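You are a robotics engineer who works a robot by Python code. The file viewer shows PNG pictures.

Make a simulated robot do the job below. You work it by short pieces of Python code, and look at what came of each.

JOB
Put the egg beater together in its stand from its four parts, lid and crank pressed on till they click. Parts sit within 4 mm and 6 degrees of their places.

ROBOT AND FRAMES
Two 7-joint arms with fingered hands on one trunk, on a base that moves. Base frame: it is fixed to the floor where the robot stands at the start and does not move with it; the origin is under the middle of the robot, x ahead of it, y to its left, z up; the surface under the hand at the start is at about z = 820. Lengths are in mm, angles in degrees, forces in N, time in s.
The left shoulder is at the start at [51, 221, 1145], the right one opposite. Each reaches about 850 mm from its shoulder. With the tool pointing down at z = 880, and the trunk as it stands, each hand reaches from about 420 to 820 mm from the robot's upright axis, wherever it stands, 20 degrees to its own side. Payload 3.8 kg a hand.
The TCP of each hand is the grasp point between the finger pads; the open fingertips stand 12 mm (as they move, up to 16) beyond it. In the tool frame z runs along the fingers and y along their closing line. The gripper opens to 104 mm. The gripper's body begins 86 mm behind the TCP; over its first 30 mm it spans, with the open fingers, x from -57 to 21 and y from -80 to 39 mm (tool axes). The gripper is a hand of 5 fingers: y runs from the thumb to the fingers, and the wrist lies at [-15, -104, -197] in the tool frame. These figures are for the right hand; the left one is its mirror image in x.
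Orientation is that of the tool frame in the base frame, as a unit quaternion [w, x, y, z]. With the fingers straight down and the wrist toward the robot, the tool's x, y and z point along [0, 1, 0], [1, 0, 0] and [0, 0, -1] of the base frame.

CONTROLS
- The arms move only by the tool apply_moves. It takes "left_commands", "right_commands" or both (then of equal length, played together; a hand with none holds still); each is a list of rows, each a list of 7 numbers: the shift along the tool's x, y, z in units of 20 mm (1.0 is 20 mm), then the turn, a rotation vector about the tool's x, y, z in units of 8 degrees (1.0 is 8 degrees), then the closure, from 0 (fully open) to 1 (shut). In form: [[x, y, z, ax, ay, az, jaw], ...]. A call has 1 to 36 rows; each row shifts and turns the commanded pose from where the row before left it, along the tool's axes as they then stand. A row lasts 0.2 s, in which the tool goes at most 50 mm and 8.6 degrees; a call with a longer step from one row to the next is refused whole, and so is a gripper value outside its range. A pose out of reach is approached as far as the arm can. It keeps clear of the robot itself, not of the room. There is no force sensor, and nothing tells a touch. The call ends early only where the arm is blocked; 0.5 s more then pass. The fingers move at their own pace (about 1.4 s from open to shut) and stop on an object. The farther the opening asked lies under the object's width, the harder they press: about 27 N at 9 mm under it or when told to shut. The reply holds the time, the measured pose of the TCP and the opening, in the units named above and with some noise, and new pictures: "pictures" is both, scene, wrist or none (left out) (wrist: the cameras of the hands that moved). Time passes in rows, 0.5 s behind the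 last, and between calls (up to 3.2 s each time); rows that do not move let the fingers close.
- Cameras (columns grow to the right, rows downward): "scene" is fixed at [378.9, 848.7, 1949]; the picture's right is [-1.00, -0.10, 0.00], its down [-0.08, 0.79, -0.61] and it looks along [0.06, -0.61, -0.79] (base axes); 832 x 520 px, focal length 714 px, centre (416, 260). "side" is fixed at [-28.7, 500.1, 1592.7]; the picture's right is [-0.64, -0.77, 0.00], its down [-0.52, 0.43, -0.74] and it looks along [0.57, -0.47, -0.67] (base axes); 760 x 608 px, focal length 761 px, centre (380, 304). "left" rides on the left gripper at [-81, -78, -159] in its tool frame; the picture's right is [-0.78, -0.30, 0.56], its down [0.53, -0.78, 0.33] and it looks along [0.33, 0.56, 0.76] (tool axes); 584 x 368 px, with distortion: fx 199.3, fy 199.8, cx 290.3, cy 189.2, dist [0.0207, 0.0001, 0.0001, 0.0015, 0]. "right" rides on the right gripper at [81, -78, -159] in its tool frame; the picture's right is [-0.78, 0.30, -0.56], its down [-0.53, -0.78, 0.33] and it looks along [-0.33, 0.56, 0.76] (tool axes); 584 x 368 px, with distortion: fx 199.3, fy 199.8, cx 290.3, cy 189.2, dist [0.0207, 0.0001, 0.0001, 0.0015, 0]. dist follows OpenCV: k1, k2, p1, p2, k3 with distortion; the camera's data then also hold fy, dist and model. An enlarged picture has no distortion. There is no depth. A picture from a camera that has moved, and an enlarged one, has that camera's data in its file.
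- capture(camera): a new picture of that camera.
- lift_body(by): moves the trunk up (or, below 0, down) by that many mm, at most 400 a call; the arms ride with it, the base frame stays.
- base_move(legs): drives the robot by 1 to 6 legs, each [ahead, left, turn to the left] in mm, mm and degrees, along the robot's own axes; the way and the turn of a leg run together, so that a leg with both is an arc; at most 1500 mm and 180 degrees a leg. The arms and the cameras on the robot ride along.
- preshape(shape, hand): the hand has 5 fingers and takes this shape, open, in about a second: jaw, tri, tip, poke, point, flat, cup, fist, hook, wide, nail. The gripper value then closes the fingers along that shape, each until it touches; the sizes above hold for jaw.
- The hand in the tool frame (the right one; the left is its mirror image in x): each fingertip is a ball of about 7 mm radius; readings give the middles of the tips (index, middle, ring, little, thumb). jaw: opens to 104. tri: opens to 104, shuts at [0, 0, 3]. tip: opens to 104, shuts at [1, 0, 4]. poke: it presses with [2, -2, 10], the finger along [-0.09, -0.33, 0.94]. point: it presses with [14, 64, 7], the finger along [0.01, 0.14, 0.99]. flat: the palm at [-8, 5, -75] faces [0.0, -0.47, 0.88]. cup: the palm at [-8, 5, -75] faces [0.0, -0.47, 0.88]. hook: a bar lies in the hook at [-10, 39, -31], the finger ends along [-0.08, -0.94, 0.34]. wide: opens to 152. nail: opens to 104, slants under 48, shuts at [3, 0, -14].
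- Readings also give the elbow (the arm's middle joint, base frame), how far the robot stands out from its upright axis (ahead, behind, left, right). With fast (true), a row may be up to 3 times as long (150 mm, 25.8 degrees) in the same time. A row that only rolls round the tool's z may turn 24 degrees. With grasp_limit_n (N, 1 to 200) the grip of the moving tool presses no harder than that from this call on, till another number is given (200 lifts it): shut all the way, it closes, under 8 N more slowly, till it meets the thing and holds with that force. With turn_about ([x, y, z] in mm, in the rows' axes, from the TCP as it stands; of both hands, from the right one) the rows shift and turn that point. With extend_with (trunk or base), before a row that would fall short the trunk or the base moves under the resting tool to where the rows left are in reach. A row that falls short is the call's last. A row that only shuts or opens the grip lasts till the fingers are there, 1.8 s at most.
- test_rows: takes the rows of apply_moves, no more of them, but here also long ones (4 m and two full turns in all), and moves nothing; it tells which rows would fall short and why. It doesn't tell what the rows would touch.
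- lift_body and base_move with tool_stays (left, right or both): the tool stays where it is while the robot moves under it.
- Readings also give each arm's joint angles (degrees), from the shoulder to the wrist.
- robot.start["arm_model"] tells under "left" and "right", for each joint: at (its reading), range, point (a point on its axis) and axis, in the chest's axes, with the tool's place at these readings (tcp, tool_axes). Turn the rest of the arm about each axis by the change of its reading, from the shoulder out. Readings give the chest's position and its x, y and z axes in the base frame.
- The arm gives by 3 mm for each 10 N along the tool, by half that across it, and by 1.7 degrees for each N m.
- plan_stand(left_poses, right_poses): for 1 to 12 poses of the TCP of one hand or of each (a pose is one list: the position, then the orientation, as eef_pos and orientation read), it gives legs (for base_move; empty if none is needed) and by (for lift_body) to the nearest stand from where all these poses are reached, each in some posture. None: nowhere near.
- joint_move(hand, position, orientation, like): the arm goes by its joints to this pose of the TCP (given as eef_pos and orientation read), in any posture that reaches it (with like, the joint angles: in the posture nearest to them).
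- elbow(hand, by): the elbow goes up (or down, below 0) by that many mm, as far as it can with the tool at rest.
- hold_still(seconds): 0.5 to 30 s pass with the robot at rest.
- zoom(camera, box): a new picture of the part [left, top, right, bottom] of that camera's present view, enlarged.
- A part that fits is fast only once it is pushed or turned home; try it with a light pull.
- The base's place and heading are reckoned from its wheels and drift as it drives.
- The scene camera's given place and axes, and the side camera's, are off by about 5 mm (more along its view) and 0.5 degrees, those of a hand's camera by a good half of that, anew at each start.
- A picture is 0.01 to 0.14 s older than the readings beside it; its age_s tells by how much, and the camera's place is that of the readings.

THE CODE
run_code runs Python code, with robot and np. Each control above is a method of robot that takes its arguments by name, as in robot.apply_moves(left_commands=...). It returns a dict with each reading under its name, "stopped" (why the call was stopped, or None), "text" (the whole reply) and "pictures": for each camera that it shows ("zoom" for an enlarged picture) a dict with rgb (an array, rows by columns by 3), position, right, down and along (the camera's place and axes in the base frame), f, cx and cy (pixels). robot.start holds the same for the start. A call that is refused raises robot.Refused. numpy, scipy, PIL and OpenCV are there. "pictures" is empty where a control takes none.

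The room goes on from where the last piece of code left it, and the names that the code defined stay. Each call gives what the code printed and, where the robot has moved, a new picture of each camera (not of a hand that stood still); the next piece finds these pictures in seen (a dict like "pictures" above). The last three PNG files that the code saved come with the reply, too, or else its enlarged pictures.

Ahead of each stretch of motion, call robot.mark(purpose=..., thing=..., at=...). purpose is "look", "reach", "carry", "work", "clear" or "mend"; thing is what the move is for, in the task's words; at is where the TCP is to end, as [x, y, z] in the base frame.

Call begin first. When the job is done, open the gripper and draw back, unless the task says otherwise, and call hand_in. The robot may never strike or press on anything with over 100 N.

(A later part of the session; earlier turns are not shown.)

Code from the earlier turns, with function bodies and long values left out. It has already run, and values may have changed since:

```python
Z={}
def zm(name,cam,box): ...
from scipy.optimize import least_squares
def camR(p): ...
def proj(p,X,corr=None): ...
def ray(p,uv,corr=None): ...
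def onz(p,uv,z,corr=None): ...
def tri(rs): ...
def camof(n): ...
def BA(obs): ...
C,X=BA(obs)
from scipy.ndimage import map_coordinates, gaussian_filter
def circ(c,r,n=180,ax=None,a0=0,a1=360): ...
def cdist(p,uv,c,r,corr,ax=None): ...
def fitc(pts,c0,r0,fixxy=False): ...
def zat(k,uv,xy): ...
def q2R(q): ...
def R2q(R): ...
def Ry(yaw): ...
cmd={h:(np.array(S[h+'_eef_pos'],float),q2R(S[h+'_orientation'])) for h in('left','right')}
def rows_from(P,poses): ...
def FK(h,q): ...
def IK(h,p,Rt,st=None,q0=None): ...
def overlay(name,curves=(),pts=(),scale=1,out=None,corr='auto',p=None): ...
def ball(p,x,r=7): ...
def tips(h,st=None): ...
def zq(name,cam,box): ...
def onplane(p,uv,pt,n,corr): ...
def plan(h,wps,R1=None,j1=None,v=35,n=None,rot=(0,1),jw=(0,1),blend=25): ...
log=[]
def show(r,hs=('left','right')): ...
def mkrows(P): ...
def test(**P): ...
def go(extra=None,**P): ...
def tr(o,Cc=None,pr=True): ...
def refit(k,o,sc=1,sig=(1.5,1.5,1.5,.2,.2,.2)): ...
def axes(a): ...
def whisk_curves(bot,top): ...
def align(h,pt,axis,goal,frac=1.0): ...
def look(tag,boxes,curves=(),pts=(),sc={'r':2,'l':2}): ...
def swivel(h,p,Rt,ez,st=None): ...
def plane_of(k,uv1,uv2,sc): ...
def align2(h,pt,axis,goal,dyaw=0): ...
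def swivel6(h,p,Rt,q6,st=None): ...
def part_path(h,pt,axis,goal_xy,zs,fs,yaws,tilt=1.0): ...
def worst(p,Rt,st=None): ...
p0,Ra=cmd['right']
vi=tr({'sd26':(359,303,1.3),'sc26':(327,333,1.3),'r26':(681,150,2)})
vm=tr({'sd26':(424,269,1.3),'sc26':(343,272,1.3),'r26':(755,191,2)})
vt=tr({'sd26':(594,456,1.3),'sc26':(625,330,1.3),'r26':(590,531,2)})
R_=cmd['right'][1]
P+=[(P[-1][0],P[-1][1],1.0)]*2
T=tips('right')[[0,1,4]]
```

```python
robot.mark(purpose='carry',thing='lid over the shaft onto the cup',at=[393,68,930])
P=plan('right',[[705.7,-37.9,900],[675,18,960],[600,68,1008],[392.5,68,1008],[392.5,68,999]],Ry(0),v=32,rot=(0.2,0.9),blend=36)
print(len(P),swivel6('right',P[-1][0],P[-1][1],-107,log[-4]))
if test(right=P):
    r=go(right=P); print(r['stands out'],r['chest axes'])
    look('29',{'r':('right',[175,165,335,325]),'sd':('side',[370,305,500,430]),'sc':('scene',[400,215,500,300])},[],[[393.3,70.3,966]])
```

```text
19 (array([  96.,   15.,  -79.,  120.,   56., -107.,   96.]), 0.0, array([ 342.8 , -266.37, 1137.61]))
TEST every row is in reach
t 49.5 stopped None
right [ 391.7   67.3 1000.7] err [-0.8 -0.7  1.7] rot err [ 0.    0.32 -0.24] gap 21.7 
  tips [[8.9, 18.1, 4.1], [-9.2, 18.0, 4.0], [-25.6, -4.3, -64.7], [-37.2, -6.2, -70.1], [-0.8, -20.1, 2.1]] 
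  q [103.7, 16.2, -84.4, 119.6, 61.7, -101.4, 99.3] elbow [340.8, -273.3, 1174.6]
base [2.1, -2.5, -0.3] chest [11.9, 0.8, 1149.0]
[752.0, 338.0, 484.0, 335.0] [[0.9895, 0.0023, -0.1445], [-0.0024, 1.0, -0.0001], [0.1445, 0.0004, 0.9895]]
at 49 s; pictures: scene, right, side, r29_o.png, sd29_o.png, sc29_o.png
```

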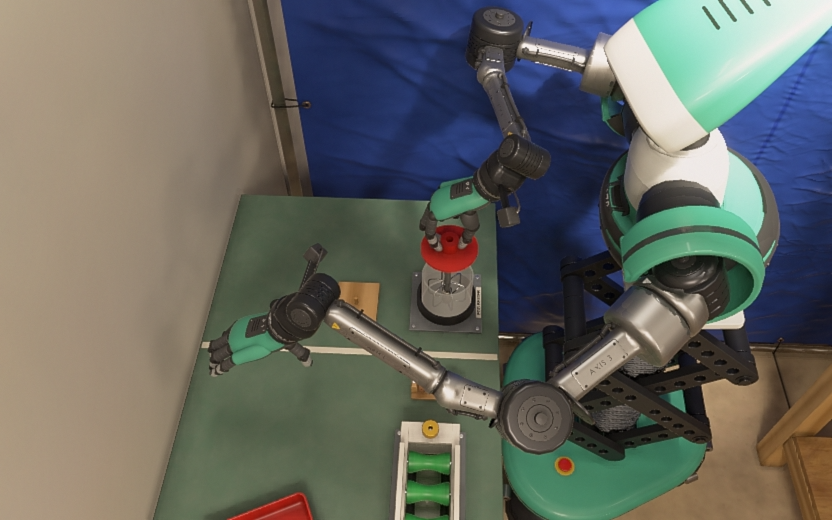

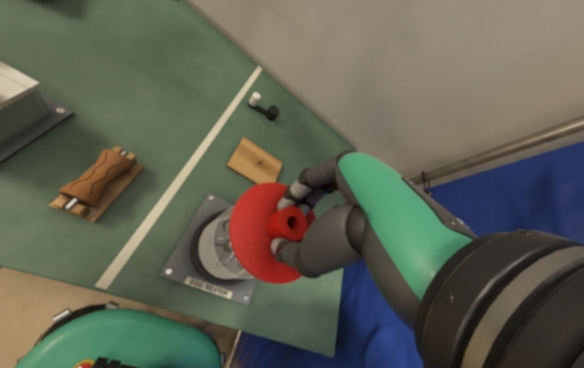

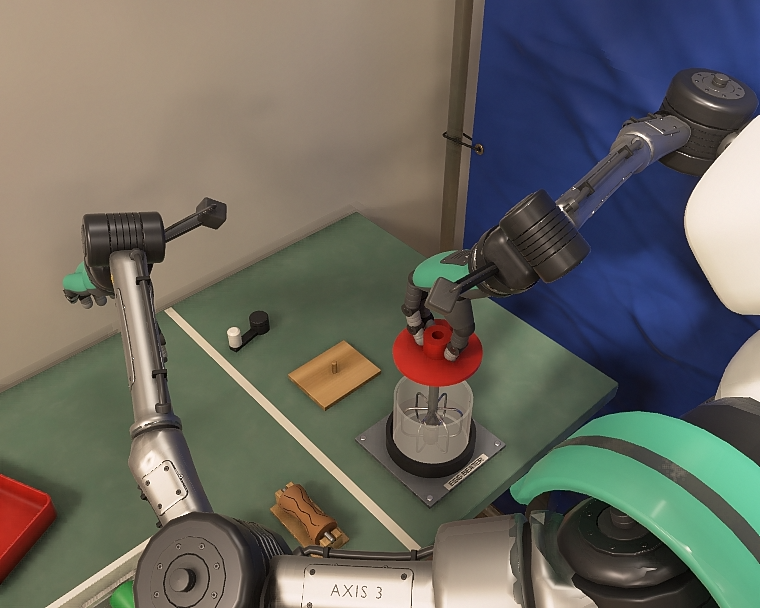

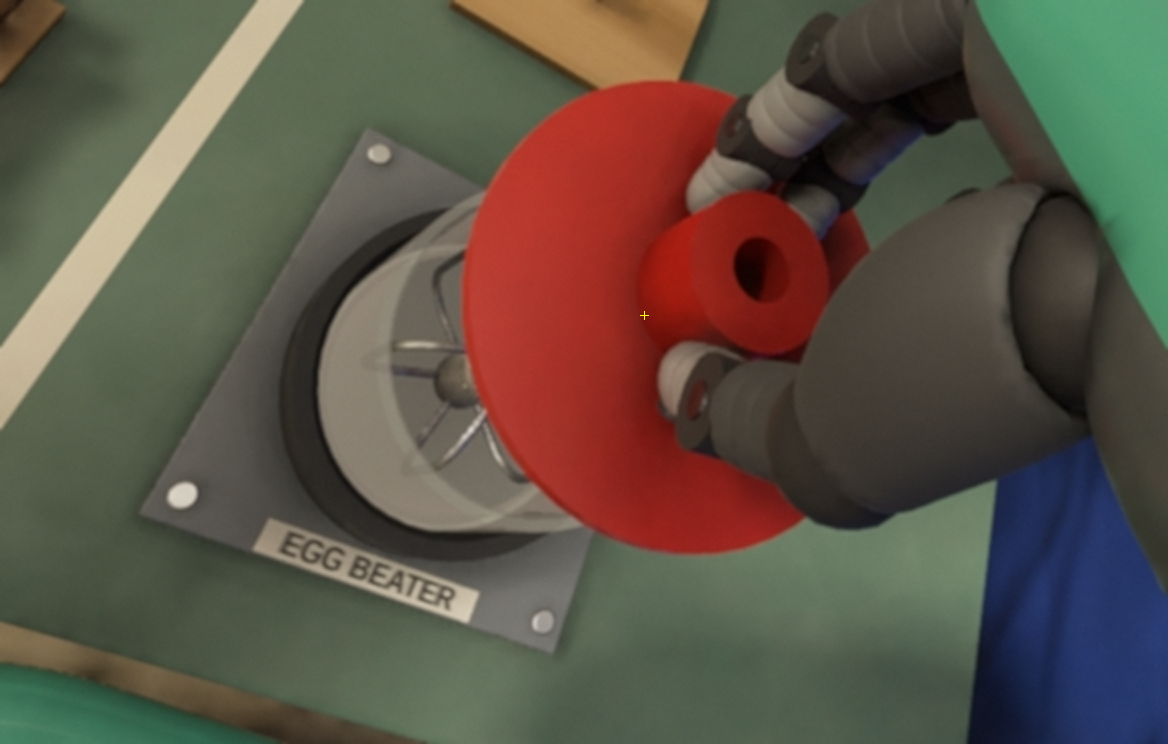

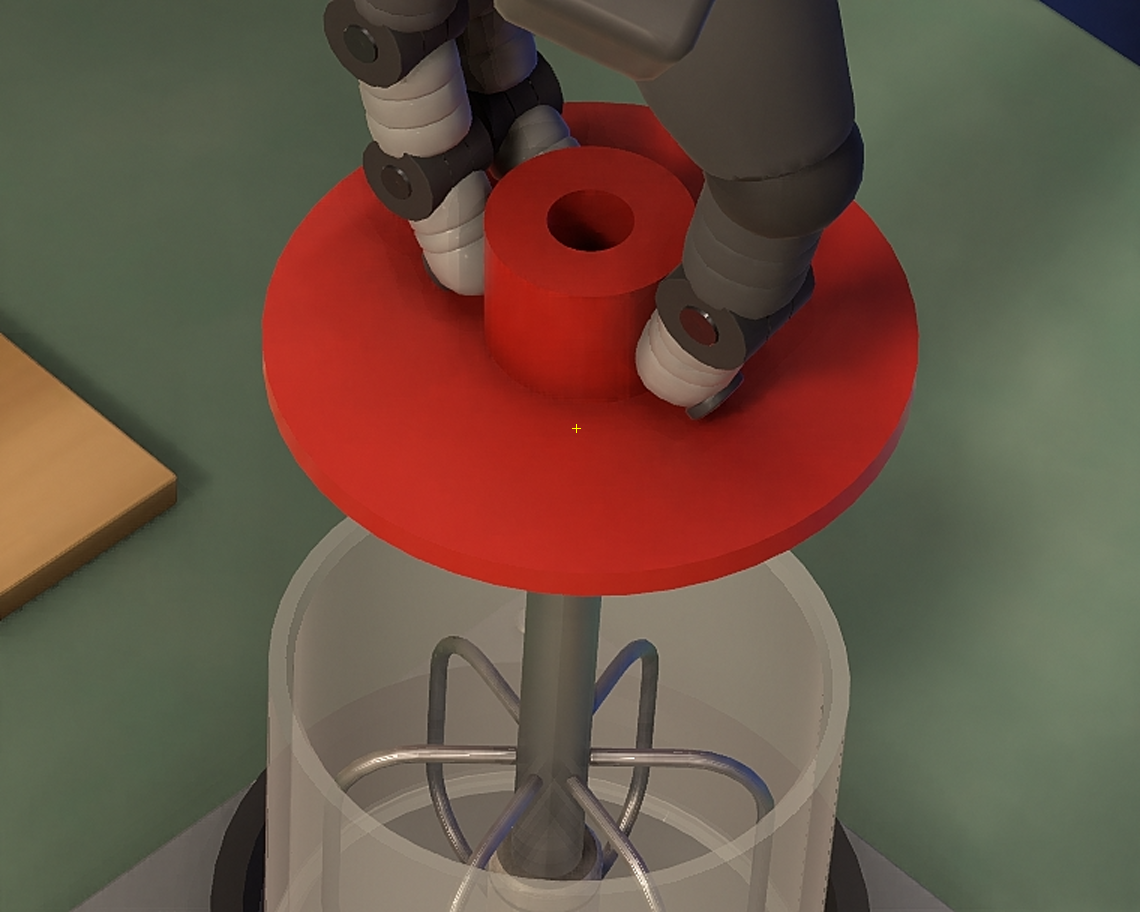

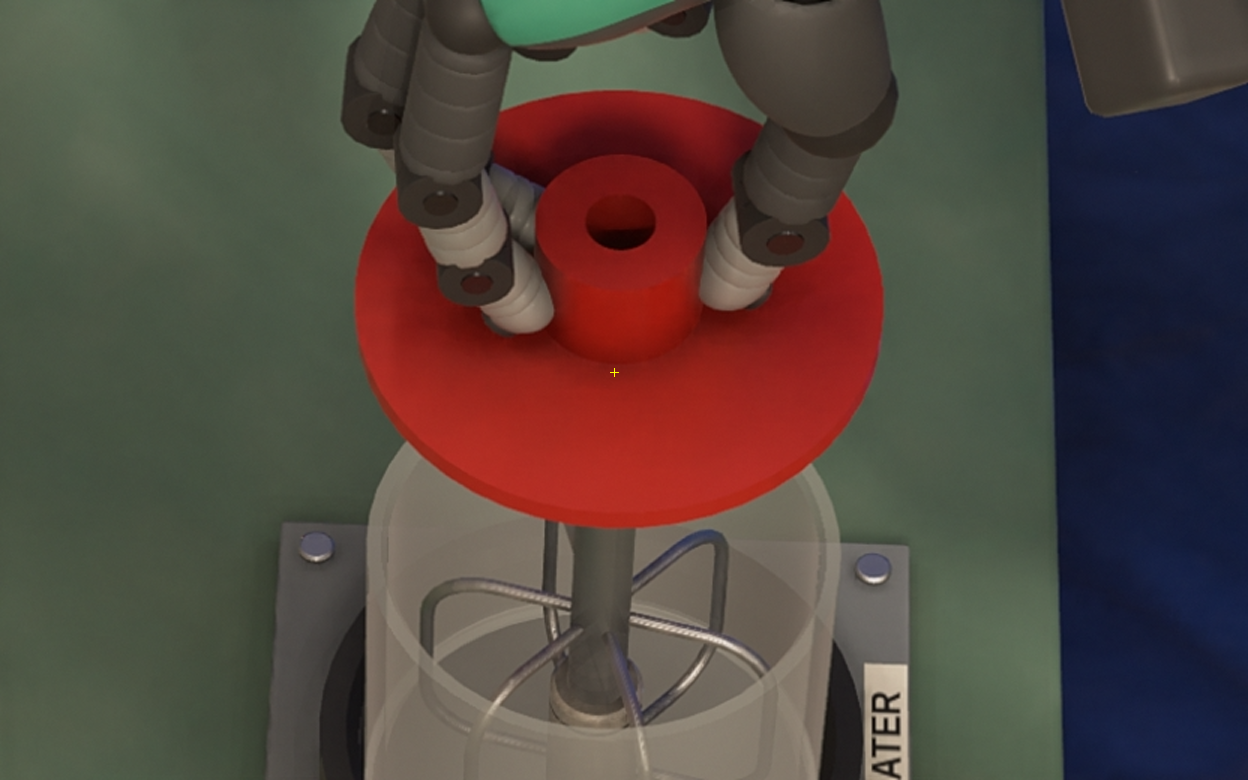

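```python
def getC(k): return C.get(k,C[camof(k)])
def fitpose(model,pts,x0,fix_tilt=False):
    def pose(v): return v[:3],axes(np.array([np.tan(np.radians(v[3])),np.tan(np.radians(v[4])),1]))
    def res(v):
        c,A=pose(v); out=[]
        for (k,sc),d in pts.items():
            for nm,u in d.items():
                rr,zz=model[nm]; out.append(cdist(Z[k],np.array(u,float)/sc,c+A[:,2]*zz,rr,getC(k),A))
        if fix_tilt: out.append(v[3:]*10)
        return np.concatenate(out)
    s=least_squares(res,np.array(x0,float),loss='soft_l1',diff_step=None,x_scale=1.0,jac=lambda v:np.stack([(res(v+e*0.05)-res(v-e*0.05))/0.1 for e in np.eye(5)],1))
    sd=np.sqrt(np.diag(np.linalg.inv(s.jac.T@s.jac)))*0.7
    print('pose',s.x,'sd',sd,'rms',np.sqrt(np.mean(res(s.x)**2)).round(2)); return pose(s.x)
def curves(model,c,A,n=90): return [circ(c+A[:,2]*zz,rr,int(n*min(1,rr/25+.2)),A) for rr,zz in model.values()]
LID={'ft':(50.1,9.8),'fb':(50.1,5.8),'bt':(16.06,32.9),'h':(6.47,32.9)}
refit('r29',{'sB':(379,153),'sC':(182,495),'sD':(542,622)},2)
pts={('sd29',1.5):{'ft':[(262,330),(600,102),(919,335),(590,572),(310,208),(880,232)],'fb':[(590,596),(350,518),(830,522)],'bt':[(485,222),(590,146),(590,296)],'h':[(547,221),(635,221),(591,190),(591,252)]},
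('sc29',1.5):{'ft':[(355,300),(620,90),(884,295),(620,513),(385,200),(858,203)],'fb':[(620,528),(450,480),(790,478)],'bt':[(535,222),(621,154),(706,220),(621,289)],'h':[(586,222),(656,222),(621,194),(621,249)]},
('r29',2):{'ft':[(665,80),(560,107)],'fb':[(463,300),(540,492)],'bt':[(692,255),(748,192),(829,290),(778,354)],'h':[(735,263),(755,238),(790,274),(768,302)]}}
lc,LA=fitpose(LID,pts,[392,70,974,0,0])
lc2,LA2=fitpose(LID,{k:v for k,v in pts.items() if k[0]!='r29'},[392,70,974,0,0])
for k in('r29','sd29','sc29'): overlay(k,curves(LID,lc,LA,160),[],scale=2 if k=='r29' else 1.5,corr=getC(k))
```

```text
r29 corr [-0.85  0.17 -1.32  0.   -0.16 -0.09] res [-0.1  -0.06 -0.33  0.26  0.36 -0.23]
pose [393.08  68.96 977.75   1.16   1.9 ] sd [0.1  0.14 0.16 0.16 0.16] rms 1.09
pose [393.07  68.84 977.61   1.08   1.91] sd [0.11 0.15 0.17 0.17 0.16] rms 1.06
at 49 s; pictures: r29_o.png, sd29_o.png, sc29_o.png
```

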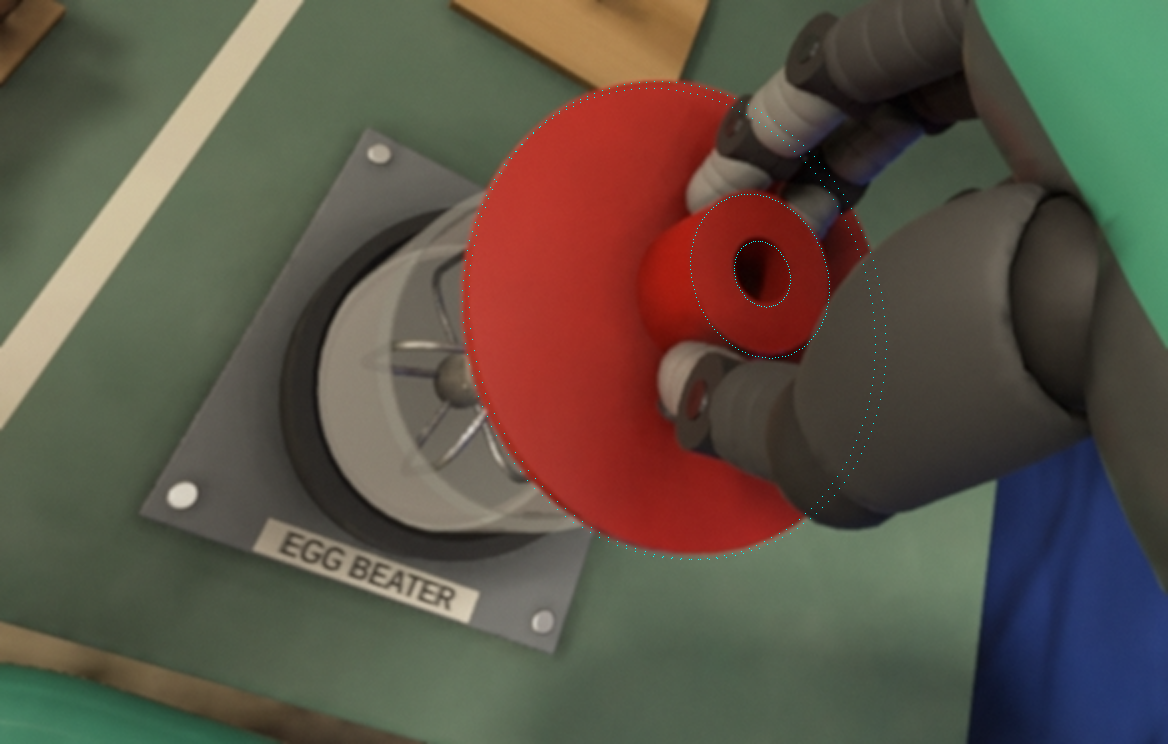

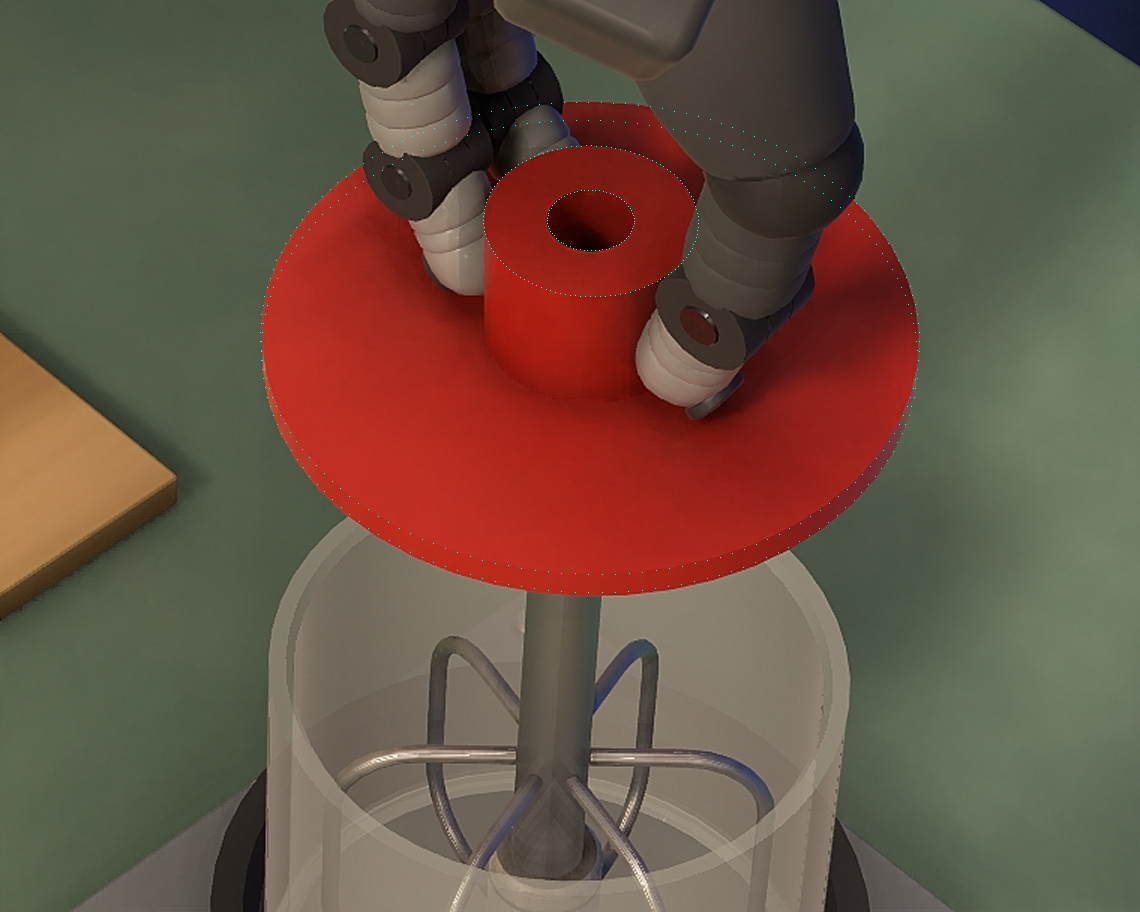

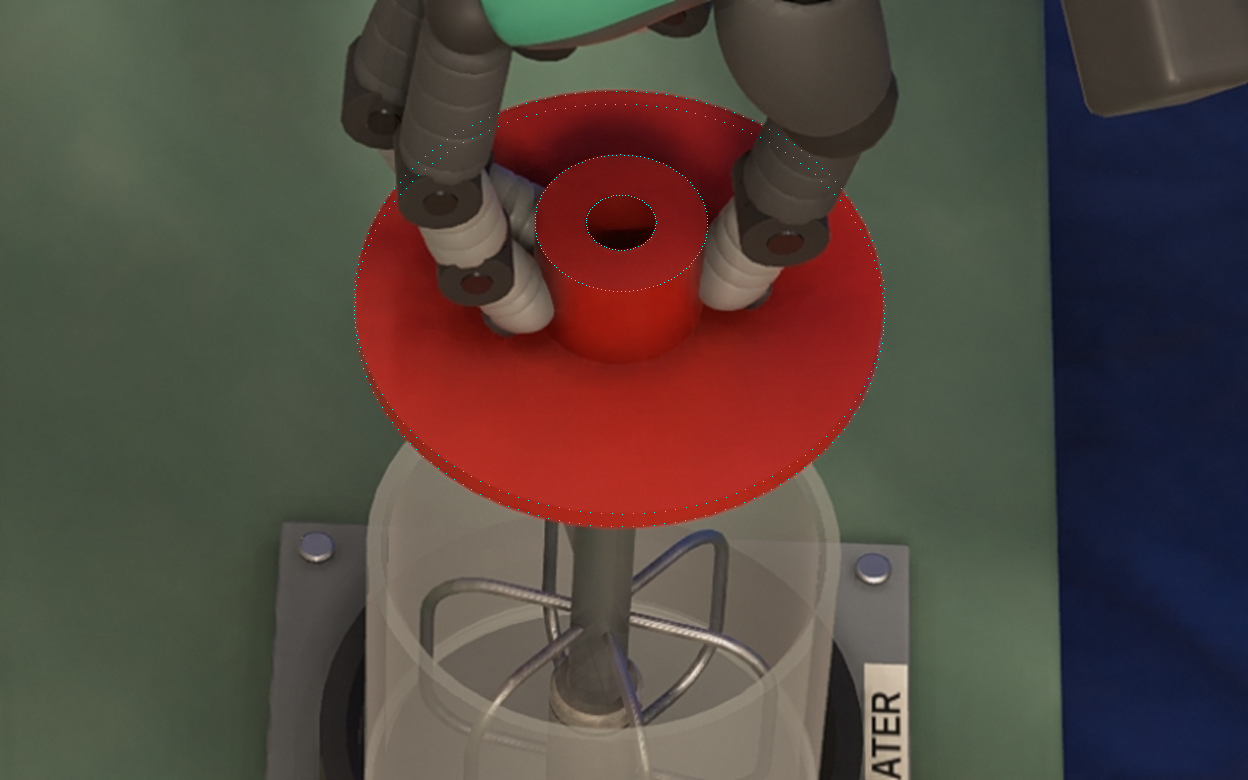

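```python
robot.mark(purpose='carry',thing='lid over the shaft onto the cup',at=[393,69,937])
e0=np.array(r['right_eef_pos'])-cmd['right'][0]
P=part_path('right',lc,LA[:,2],[393.3,70.3],[976,972,967,962,957,952],[.7,1,1,1,1,1],[0]*6)
if test(right=P):
    r=go(right=P); e=np.array(r['right_eef_pos'])-cmd['right'][0]-e0; print('dev',e)
    if r['stopped'] is None and e[2]<2.0:
        P=plan('right',[cmd['right'][0]-[0,0,16]],v=7)
        r=go(right=P); e=np.array(r['right_eef_pos'])-cmd['right'][0]-e0; print('dev',e)
        if r['stopped'] is None and e[2]<2.0:
            P=plan('right',[cmd['right'][0]-[0,0,22]],v=9)
            r=go(right=P); e=np.array(r['right_eef_pos'])-cmd['right'][0]-e0; print('dev',e)
    print(r['stands out'])
    look('30',{'r':('right',[175,165,335,325]),'sd':('side',[370,345,500,470]),'sc':('scene',[400,235,500,320])},curves(LID,np.array([393.3,70.3,914]),np.eye(3),160),[[393.3,70.3,966]])
```

```text
TEST every row is in reach
t 51.0 stopped None
right [392.2  67.9 975.2] err [-0.09 -0.74  2.01] rot err [-0.11 -0.14 -0.  ] gap 21.8 
  tips [[8.9, 18.1, 4.1], [-9.2, 18.0, 4.0], [-25.6, -4.3, -64.7], [-37.2, -6.2, -70.1], [-0.1, -19.9, 3.0]] 
  q [101.1, 17.3, -87.5, 122.0, 56.4, -98.9, 102.0] elbow [339.7, -278.4, 1160.5]
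base [2.1, -2.5, -0.3] chest [11.9, 0.8, 1149.1]
dev [ 0.71 -0.04  0.31]
t 52.1 stopped None
right [393.   67.7 958.5] err [ 0.71 -0.94  1.31] rot err [-0.11 -0.14 -0.  ] gap 21.8 
  tips [[8.9, 18.1, 4.1], [-9.2, 18.0, 4.0], [-25.6, -4.3, -64.7], [-37.2, -6.2, -70.1], [-0.1, -19.9, 3.0]] 
  q [99.7, 17.4, -89.3, 122.1, 54.1, -98.0, 102.8] elbow [338.7, -279.5, 1149.7]
base [2.1, -2.5, -0.3] chest [11.9, 0.8, 1149.1]
dev [ 1.51 -0.24 -0.39]
t 53.2 stopped None
right [393.7  66.2 937.3] err [ 1.41 -2.44  2.11] rot err [-0.11 -0.14 -0.  ] gap 21.5 
  tips [[7.9, 18.8, 3.9], [-9.2, 18.0, 4.0], [-25.6, -4.3, -64.7], [-37.2, -6.2, -70.1], [-0.1, -19.9, 3.0]] 
  q [98.6, 17.4, -92.4, 122.2, 51.6, -96.1, 104.3] elbow [341.7, -281.6, 1146.4]
base [2.1, -2.5, -0.3] chest [11.9, 0.7, 1149.1]
dev [ 2.21 -1.74  0.41]
[752.0, 338.0, 484.0, 340.0]
at 53 s; pictures: scene, right, side, r30_o.png, sd30_o.png, sc30_o.png
```

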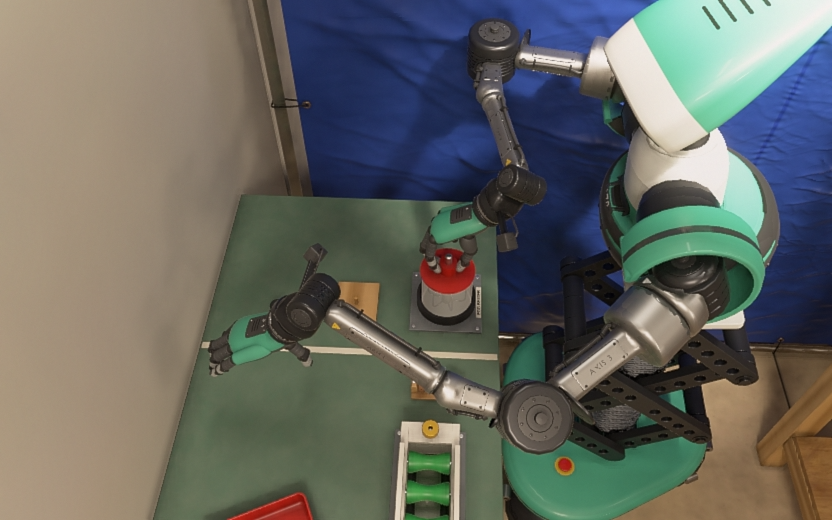

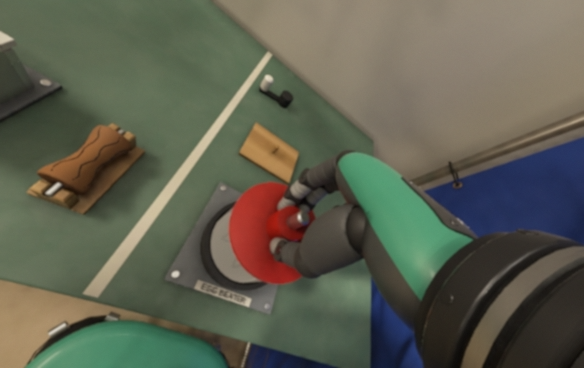

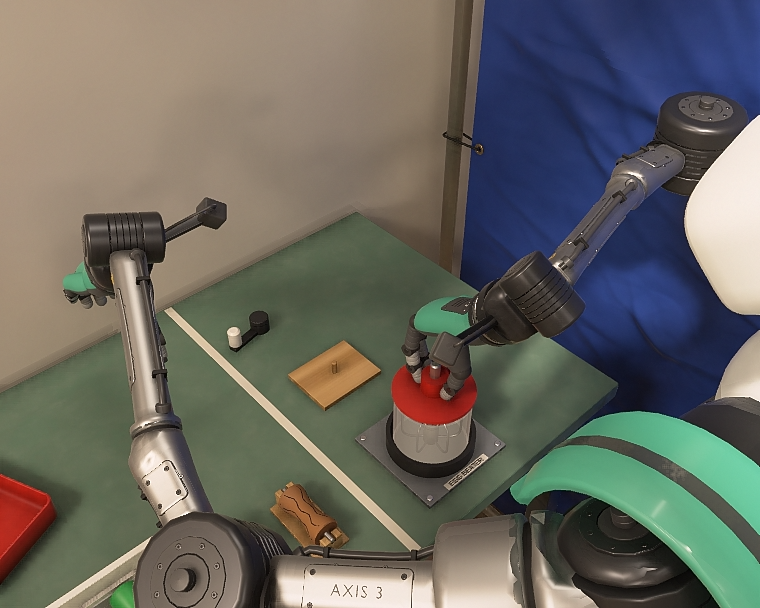

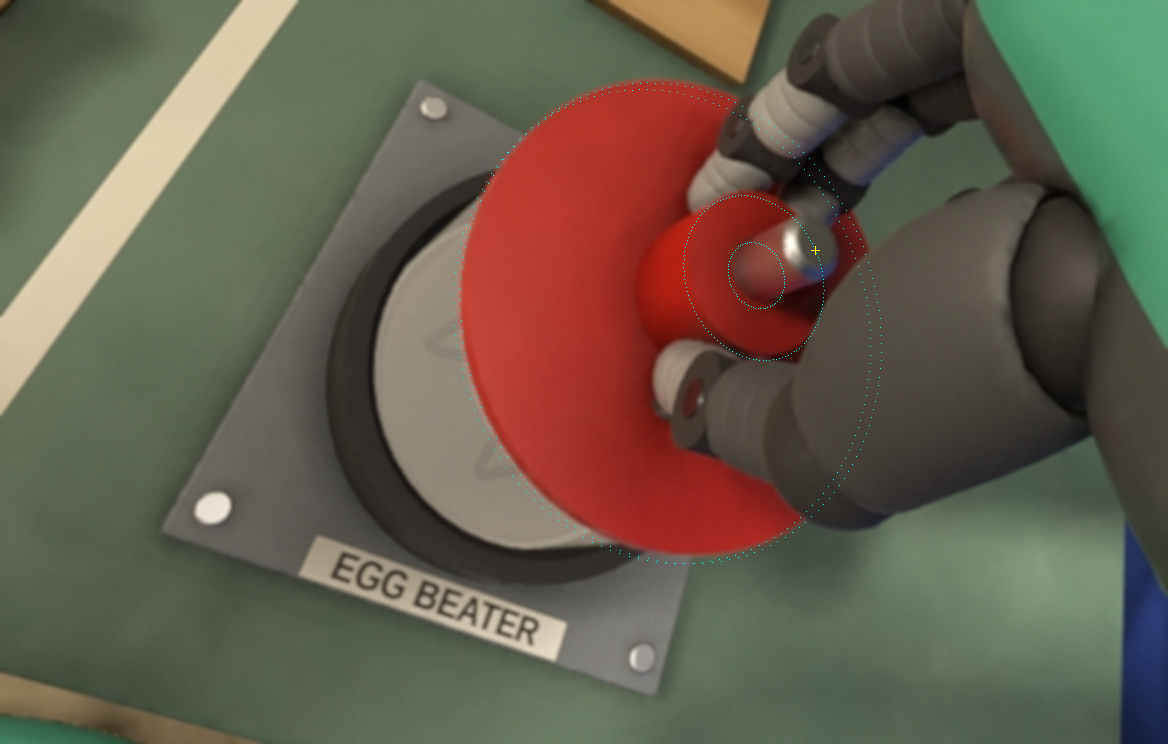

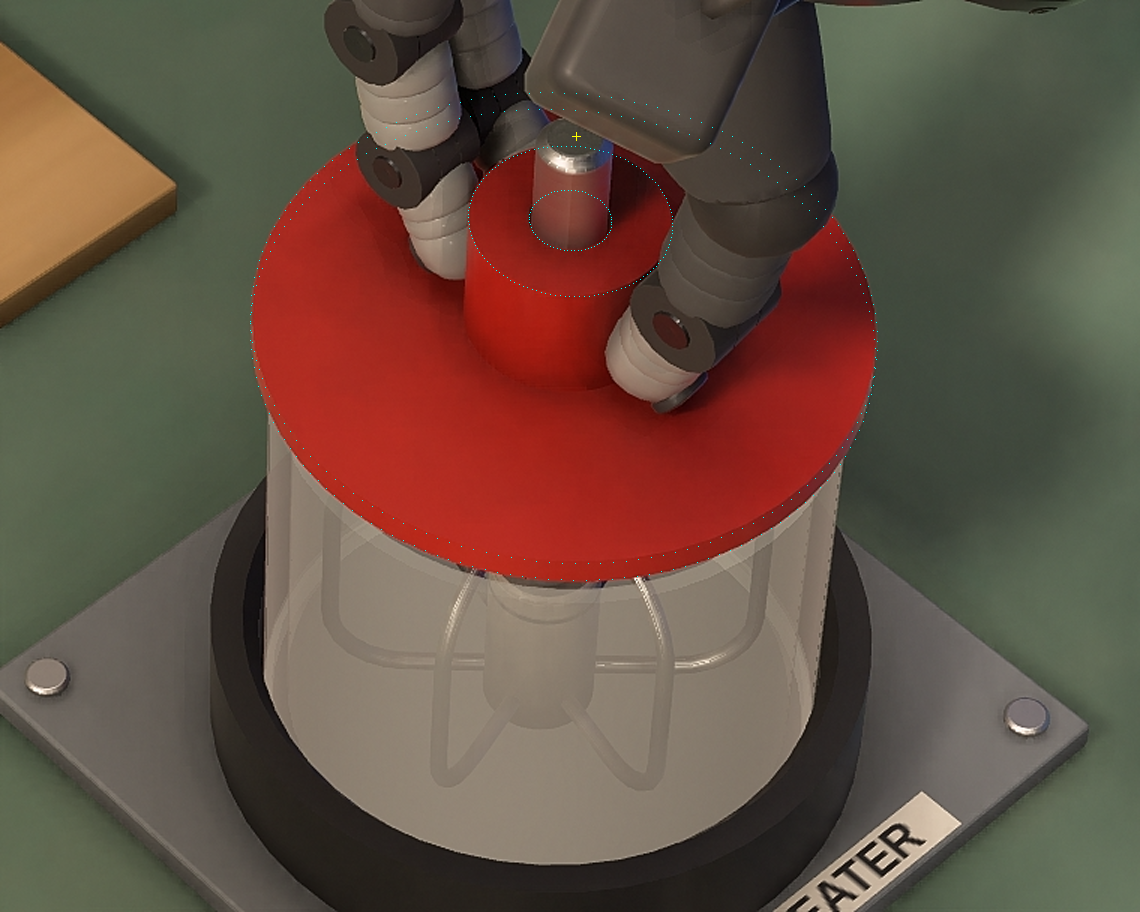

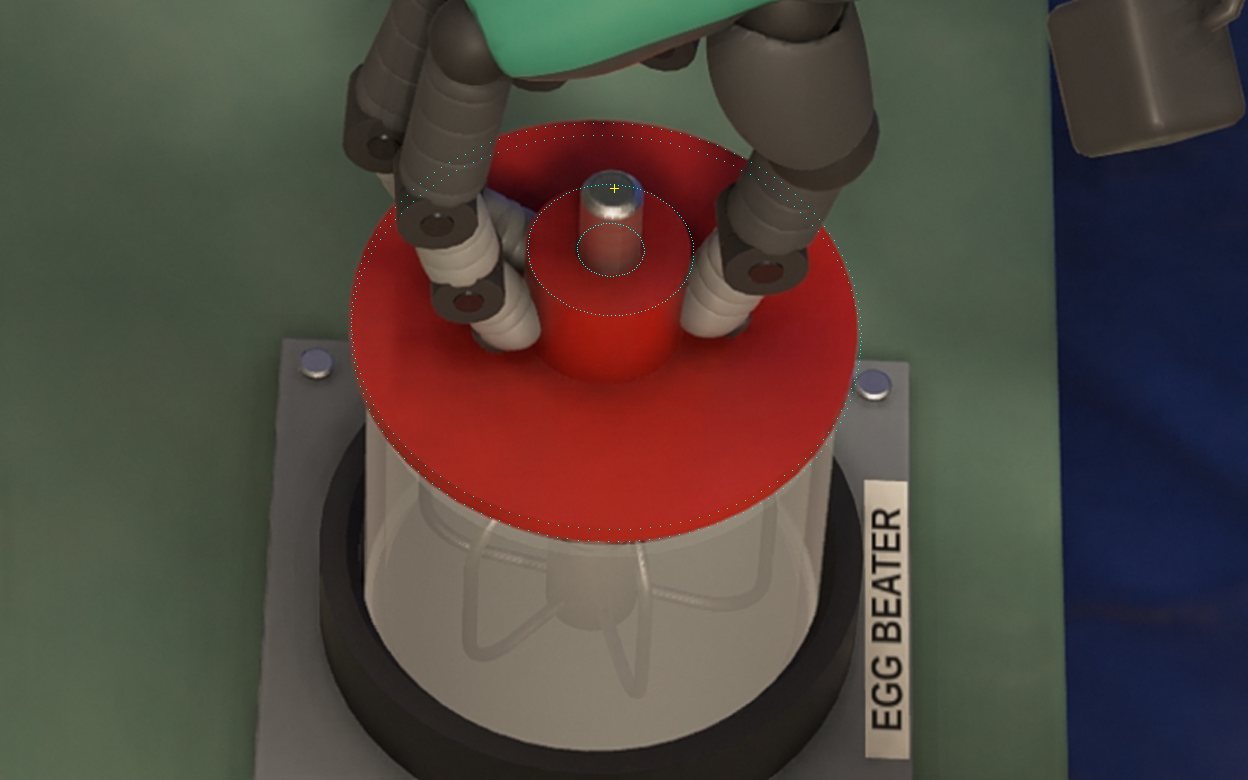

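```python
robot.mark(purpose='work',thing='press the lid onto the cup till it clicks',at=[393,68,920])
pl=cmd['right'][0].copy(); e0=np.array(r['right_eef_pos'])-pl
P=[(pl-[0,0,d],cmd['right'][1],1.0) for d in(3,6,9,11.5,14,16,17.5,17.5)]
r=go(right=P); print('dev',np.array(r['right_eef_pos'])-cmd['right'][0]-e0,r['stands out'])
look('31',{'r':('right',[175,165,335,325]),'sd':('side',[370,345,500,470]),'sc':('scene',[400,235,500,320])},curves(LID,np.array([393.3,70.3,902.9]),np.eye(3),160),[[393.3,70.3,966]])
```

```text
t 55.2 stopped None
right [392.3  67.2 927.9] err [ 0.01 -1.44 10.21] rot err [ 0.54  0.19 -0.15] gap 23.5 
  tips [[8.1, 18.6, 4.6], [-7.6, 17.7, 2.3], [-25.6, -4.3, -64.7], [-37.2, -6.2, -70.1], [-0.1, -20.4, 2.3]] 
  q [97.4, 17.5, -93.2, 121.8, 50.2, -95.3, 104.6] elbow [340.1, -277.4, 1138.8]
base [2.1, -2.5, -0.3] chest [10.8, 0.7, 1149.8]
dev [-1.4  1.   8.1] [751.0, 338.0, 484.0, 341.0]
at 55 s; pictures: scene, right, side, r31_o.png, sd31_o.png, sc31_o.png
```

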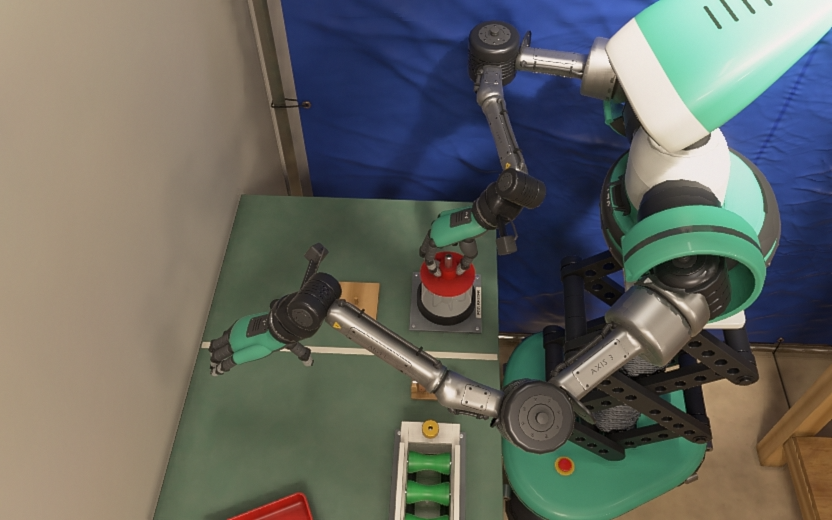

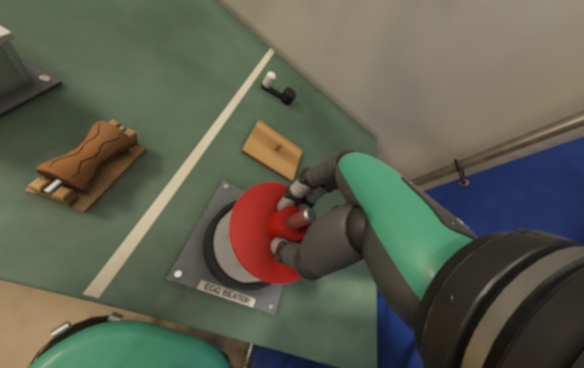

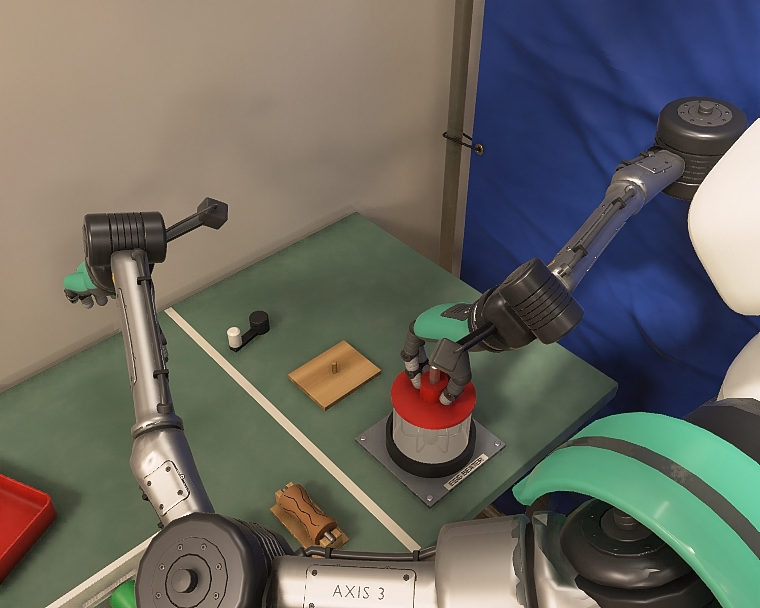

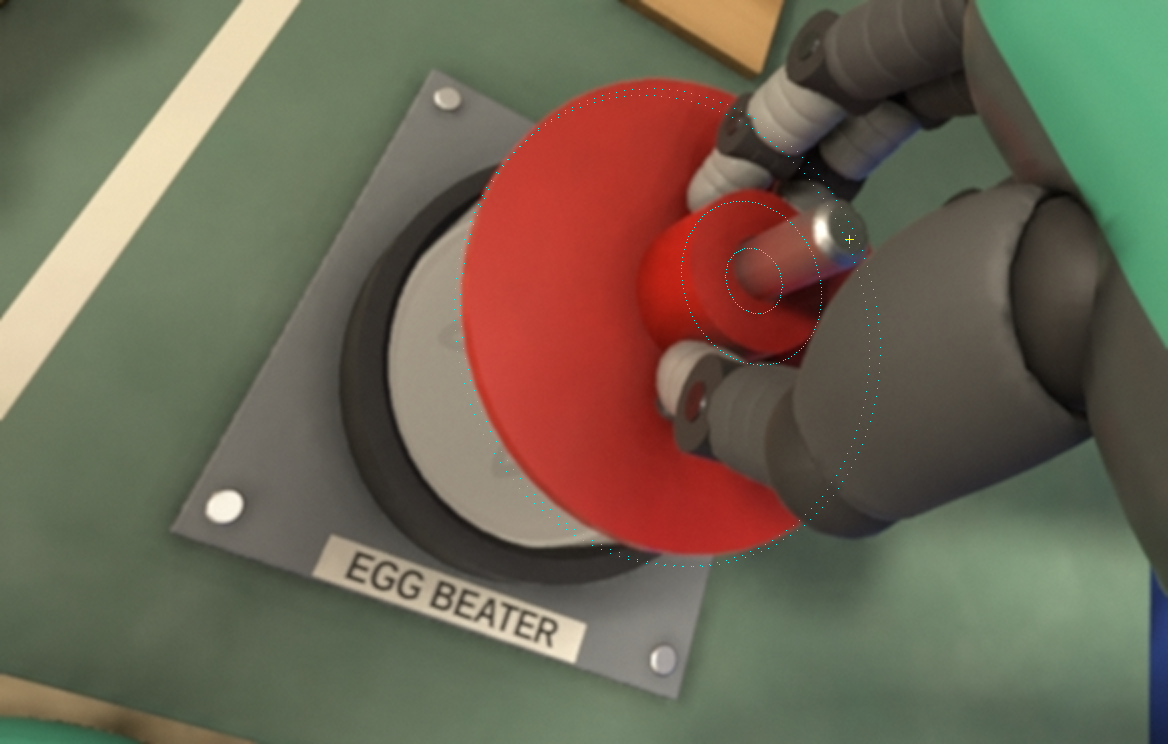

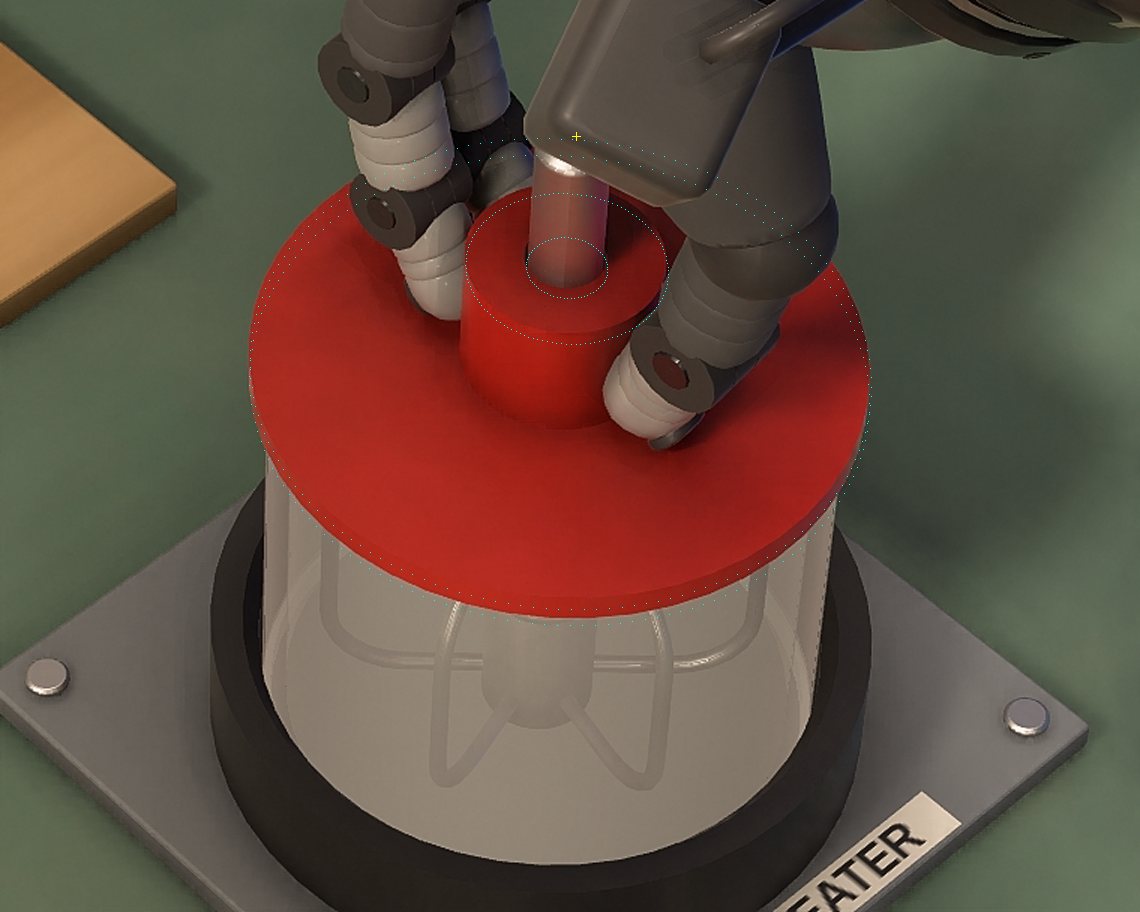

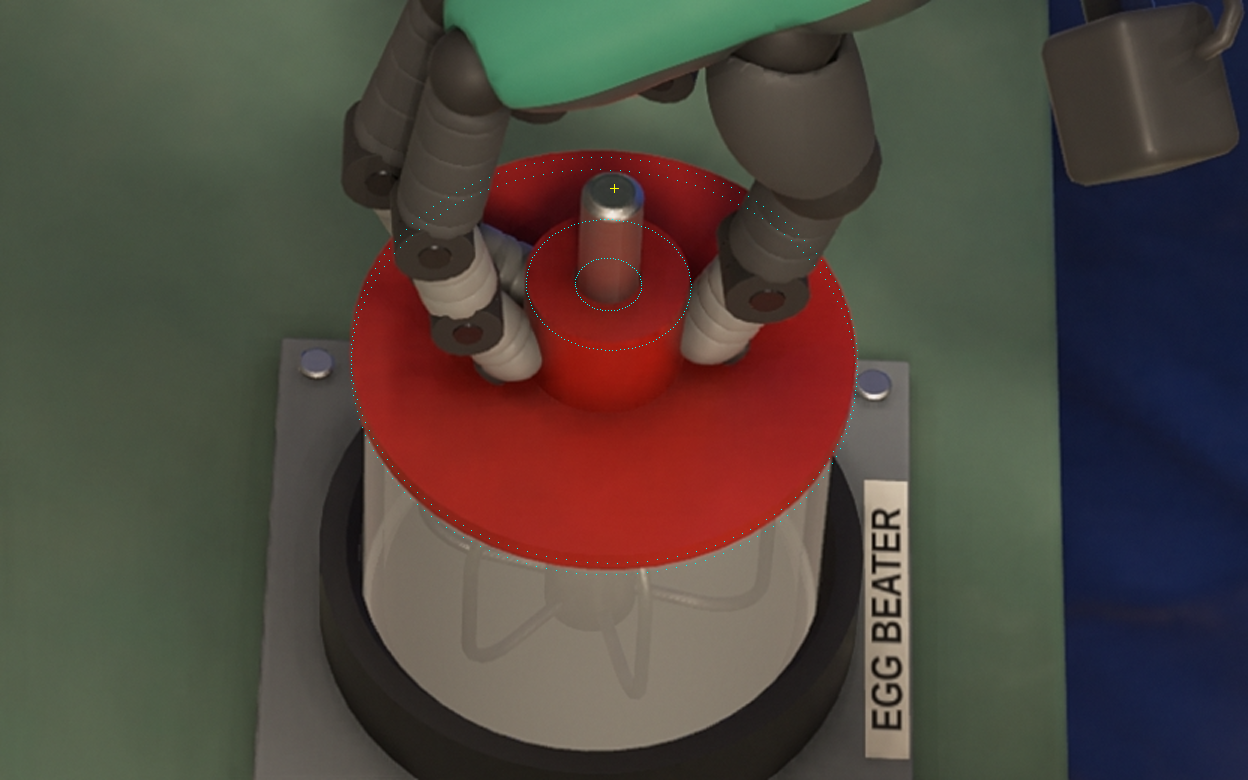

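```python
def edgefit(model,names,x0,vis=None,half=5,it=3,fix_tilt=False,pr=True):
    v=np.array(x0,float)
    def pose(v): return v[:3],axes(np.array([np.tan(np.radians(v[3])),np.tan(np.radians(v[4])),1]))
    for _ in range(it):
        c,A=pose(v); data=[]
        for k in names:
            im=gaussian_filter(Z[k]['rgb'].astype(float),(0.8,0.8,0))
            for nm,(rr,zz) in model.items():
                for a0,a1 in vis[k].get(nm,[]):
                    ang=np.arange(a0,a1,3. if rr>20 else 8.); t=np.radians(ang)
                    L=np.stack([rr*np.cos(t),rr*np.sin(t),0*t+zz],1); L2=np.stack([rr*np.cos(t+.01),rr*np.sin(t+.01),0*t+zz],1)
                    Q=proj(Z[k],L@A.T+c,getC(k)); Tn=proj(Z[k],L2@A.T+c,getC(k))-Q; Tn/=np.linalg.norm(Tn,axis=1)[:,None]; N=np.stack([-Tn[:,1],Tn[:,0]],1)
                    s=np.arange(-half,half+.01,.25); S_=Q[:,None]+N[:,None]*s[None,:,None]-0.5
                    g=np.sqrt(sum(np.gradient(map_coordinates(im[...,ch],[S_[...,1],S_[...,0]],order=1),axis=1)**2 for ch in range(3)))
                    i=g.argmax(1); ok=(i>0)&(i<len(s)-1)&(g.max(1)>0.4)
                    if ok.any(): data.append((k,L[ok],N[ok],(Q+N*s[i][:,None])[ok]))
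        def res(v):
            c,A=pose(v); o=[((proj(Z[k],L@A.T+c,getC(k))-E)*N).sum(1) for k,L,N,E in data]
            if fix_tilt: o.append(v[3:]*100)
            return np.concatenate(o)
        s=least_squares(res,v,loss='cauchy',f_scale=0.7,jac=lambda v:np.stack([(res(v+e*0.05)-res(v-e*0.05))/0.1 for e in np.eye(5)],1)); v=s.x
    if pr: print(names,v,'n',len(s.fun),'med',np.median(abs(res(v))).round(2))
    return v
full=[(0,360)]
edgefit({'o':(47,0)},['sd10','sc13'],[393.3,70.3,909.2,0,0],{'sd10':{'o':full},'sc13':{'o':full}},half=3,fix_tilt=True)
lidvis=lambda a,b:{a:{'ft':[(10,50),(215,245)],'fb':[(55,215)],'bt':[(-10,45)]},b:{'ft':[(-25,5),(170,205),(245,295)],'fb':[(15,165)],'bt':[(200,245),(295,340)]}}
v30=edgefit(LID,['sd30','sc30'],[393.3,70.3,914,0,0],lidvis('sd30','sc30'),half=3)
v31=edgefit(LID,['sd31','sc31'],[393.3,70.3,904.8,0,0],lidvis('sd31','sc31'),half=3)
P=[(pl-[0,0,d],cmd['right'][1],1.0) for d in(19.5,21.5,23,23)]
r=go(right=P); print('dev',np.array(r['right_eef_pos'])-cmd['right'][0]-e0,r['stands out'])
look('32',{'sd':('side',[370,345,500,470]),'sc':('scene',[400,235,500,320])},curves(LID,np.array([393.3,70.3,902.9]),np.eye(3),160),[[393.3,70.3,966]])
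v32=edgefit(LID,['sd32','sc32'],[393.3,70.3,904,0,0],lidvis('sd32','sc32'),half=5)
```

```text
['sd10', 'sc13'] [393.14  70.66 910.02   0.    -0.  ] n 231 med 0.26
['sd30', 'sc30'] [393.92  69.52 913.23  -0.46   0.72] n 185 med 0.27
['sd31', 'sc31'] [393.52  70.4  904.92  -0.12   0.34] n 185 med 0.25
t 56.1 stopped None
right [392.1  67.6 927.8] err [-0.19 -1.04 15.61] rot err [ 0.45 -0.06  0.  ] gap 23.6 
  tips [[8.1, 18.6, 4.6], [-9.2, 17.7, 3.2], [-25.6, -4.3, -64.7], [-37.2, -6.2, -70.1], [-0.1, -20.4, 2.3]] 
  q [97.2, 17.5, -93.2, 121.8, 49.9, -95.2, 104.5] elbow [343.7, -276.5, 1137.9]
base [2.1, -2.5, -0.3] chest [11.0, 0.1, 1149.5]
dev [-1.6  1.4 13.5] [750.0, 338.0, 483.0, 341.0]
['sd32', 'sc32'] [393.55  70.45 904.88  -0.14   0.33] n 186 med 0.24
at 56 s; pictures: scene, side, sd32_o.png, sc32_o.png
```

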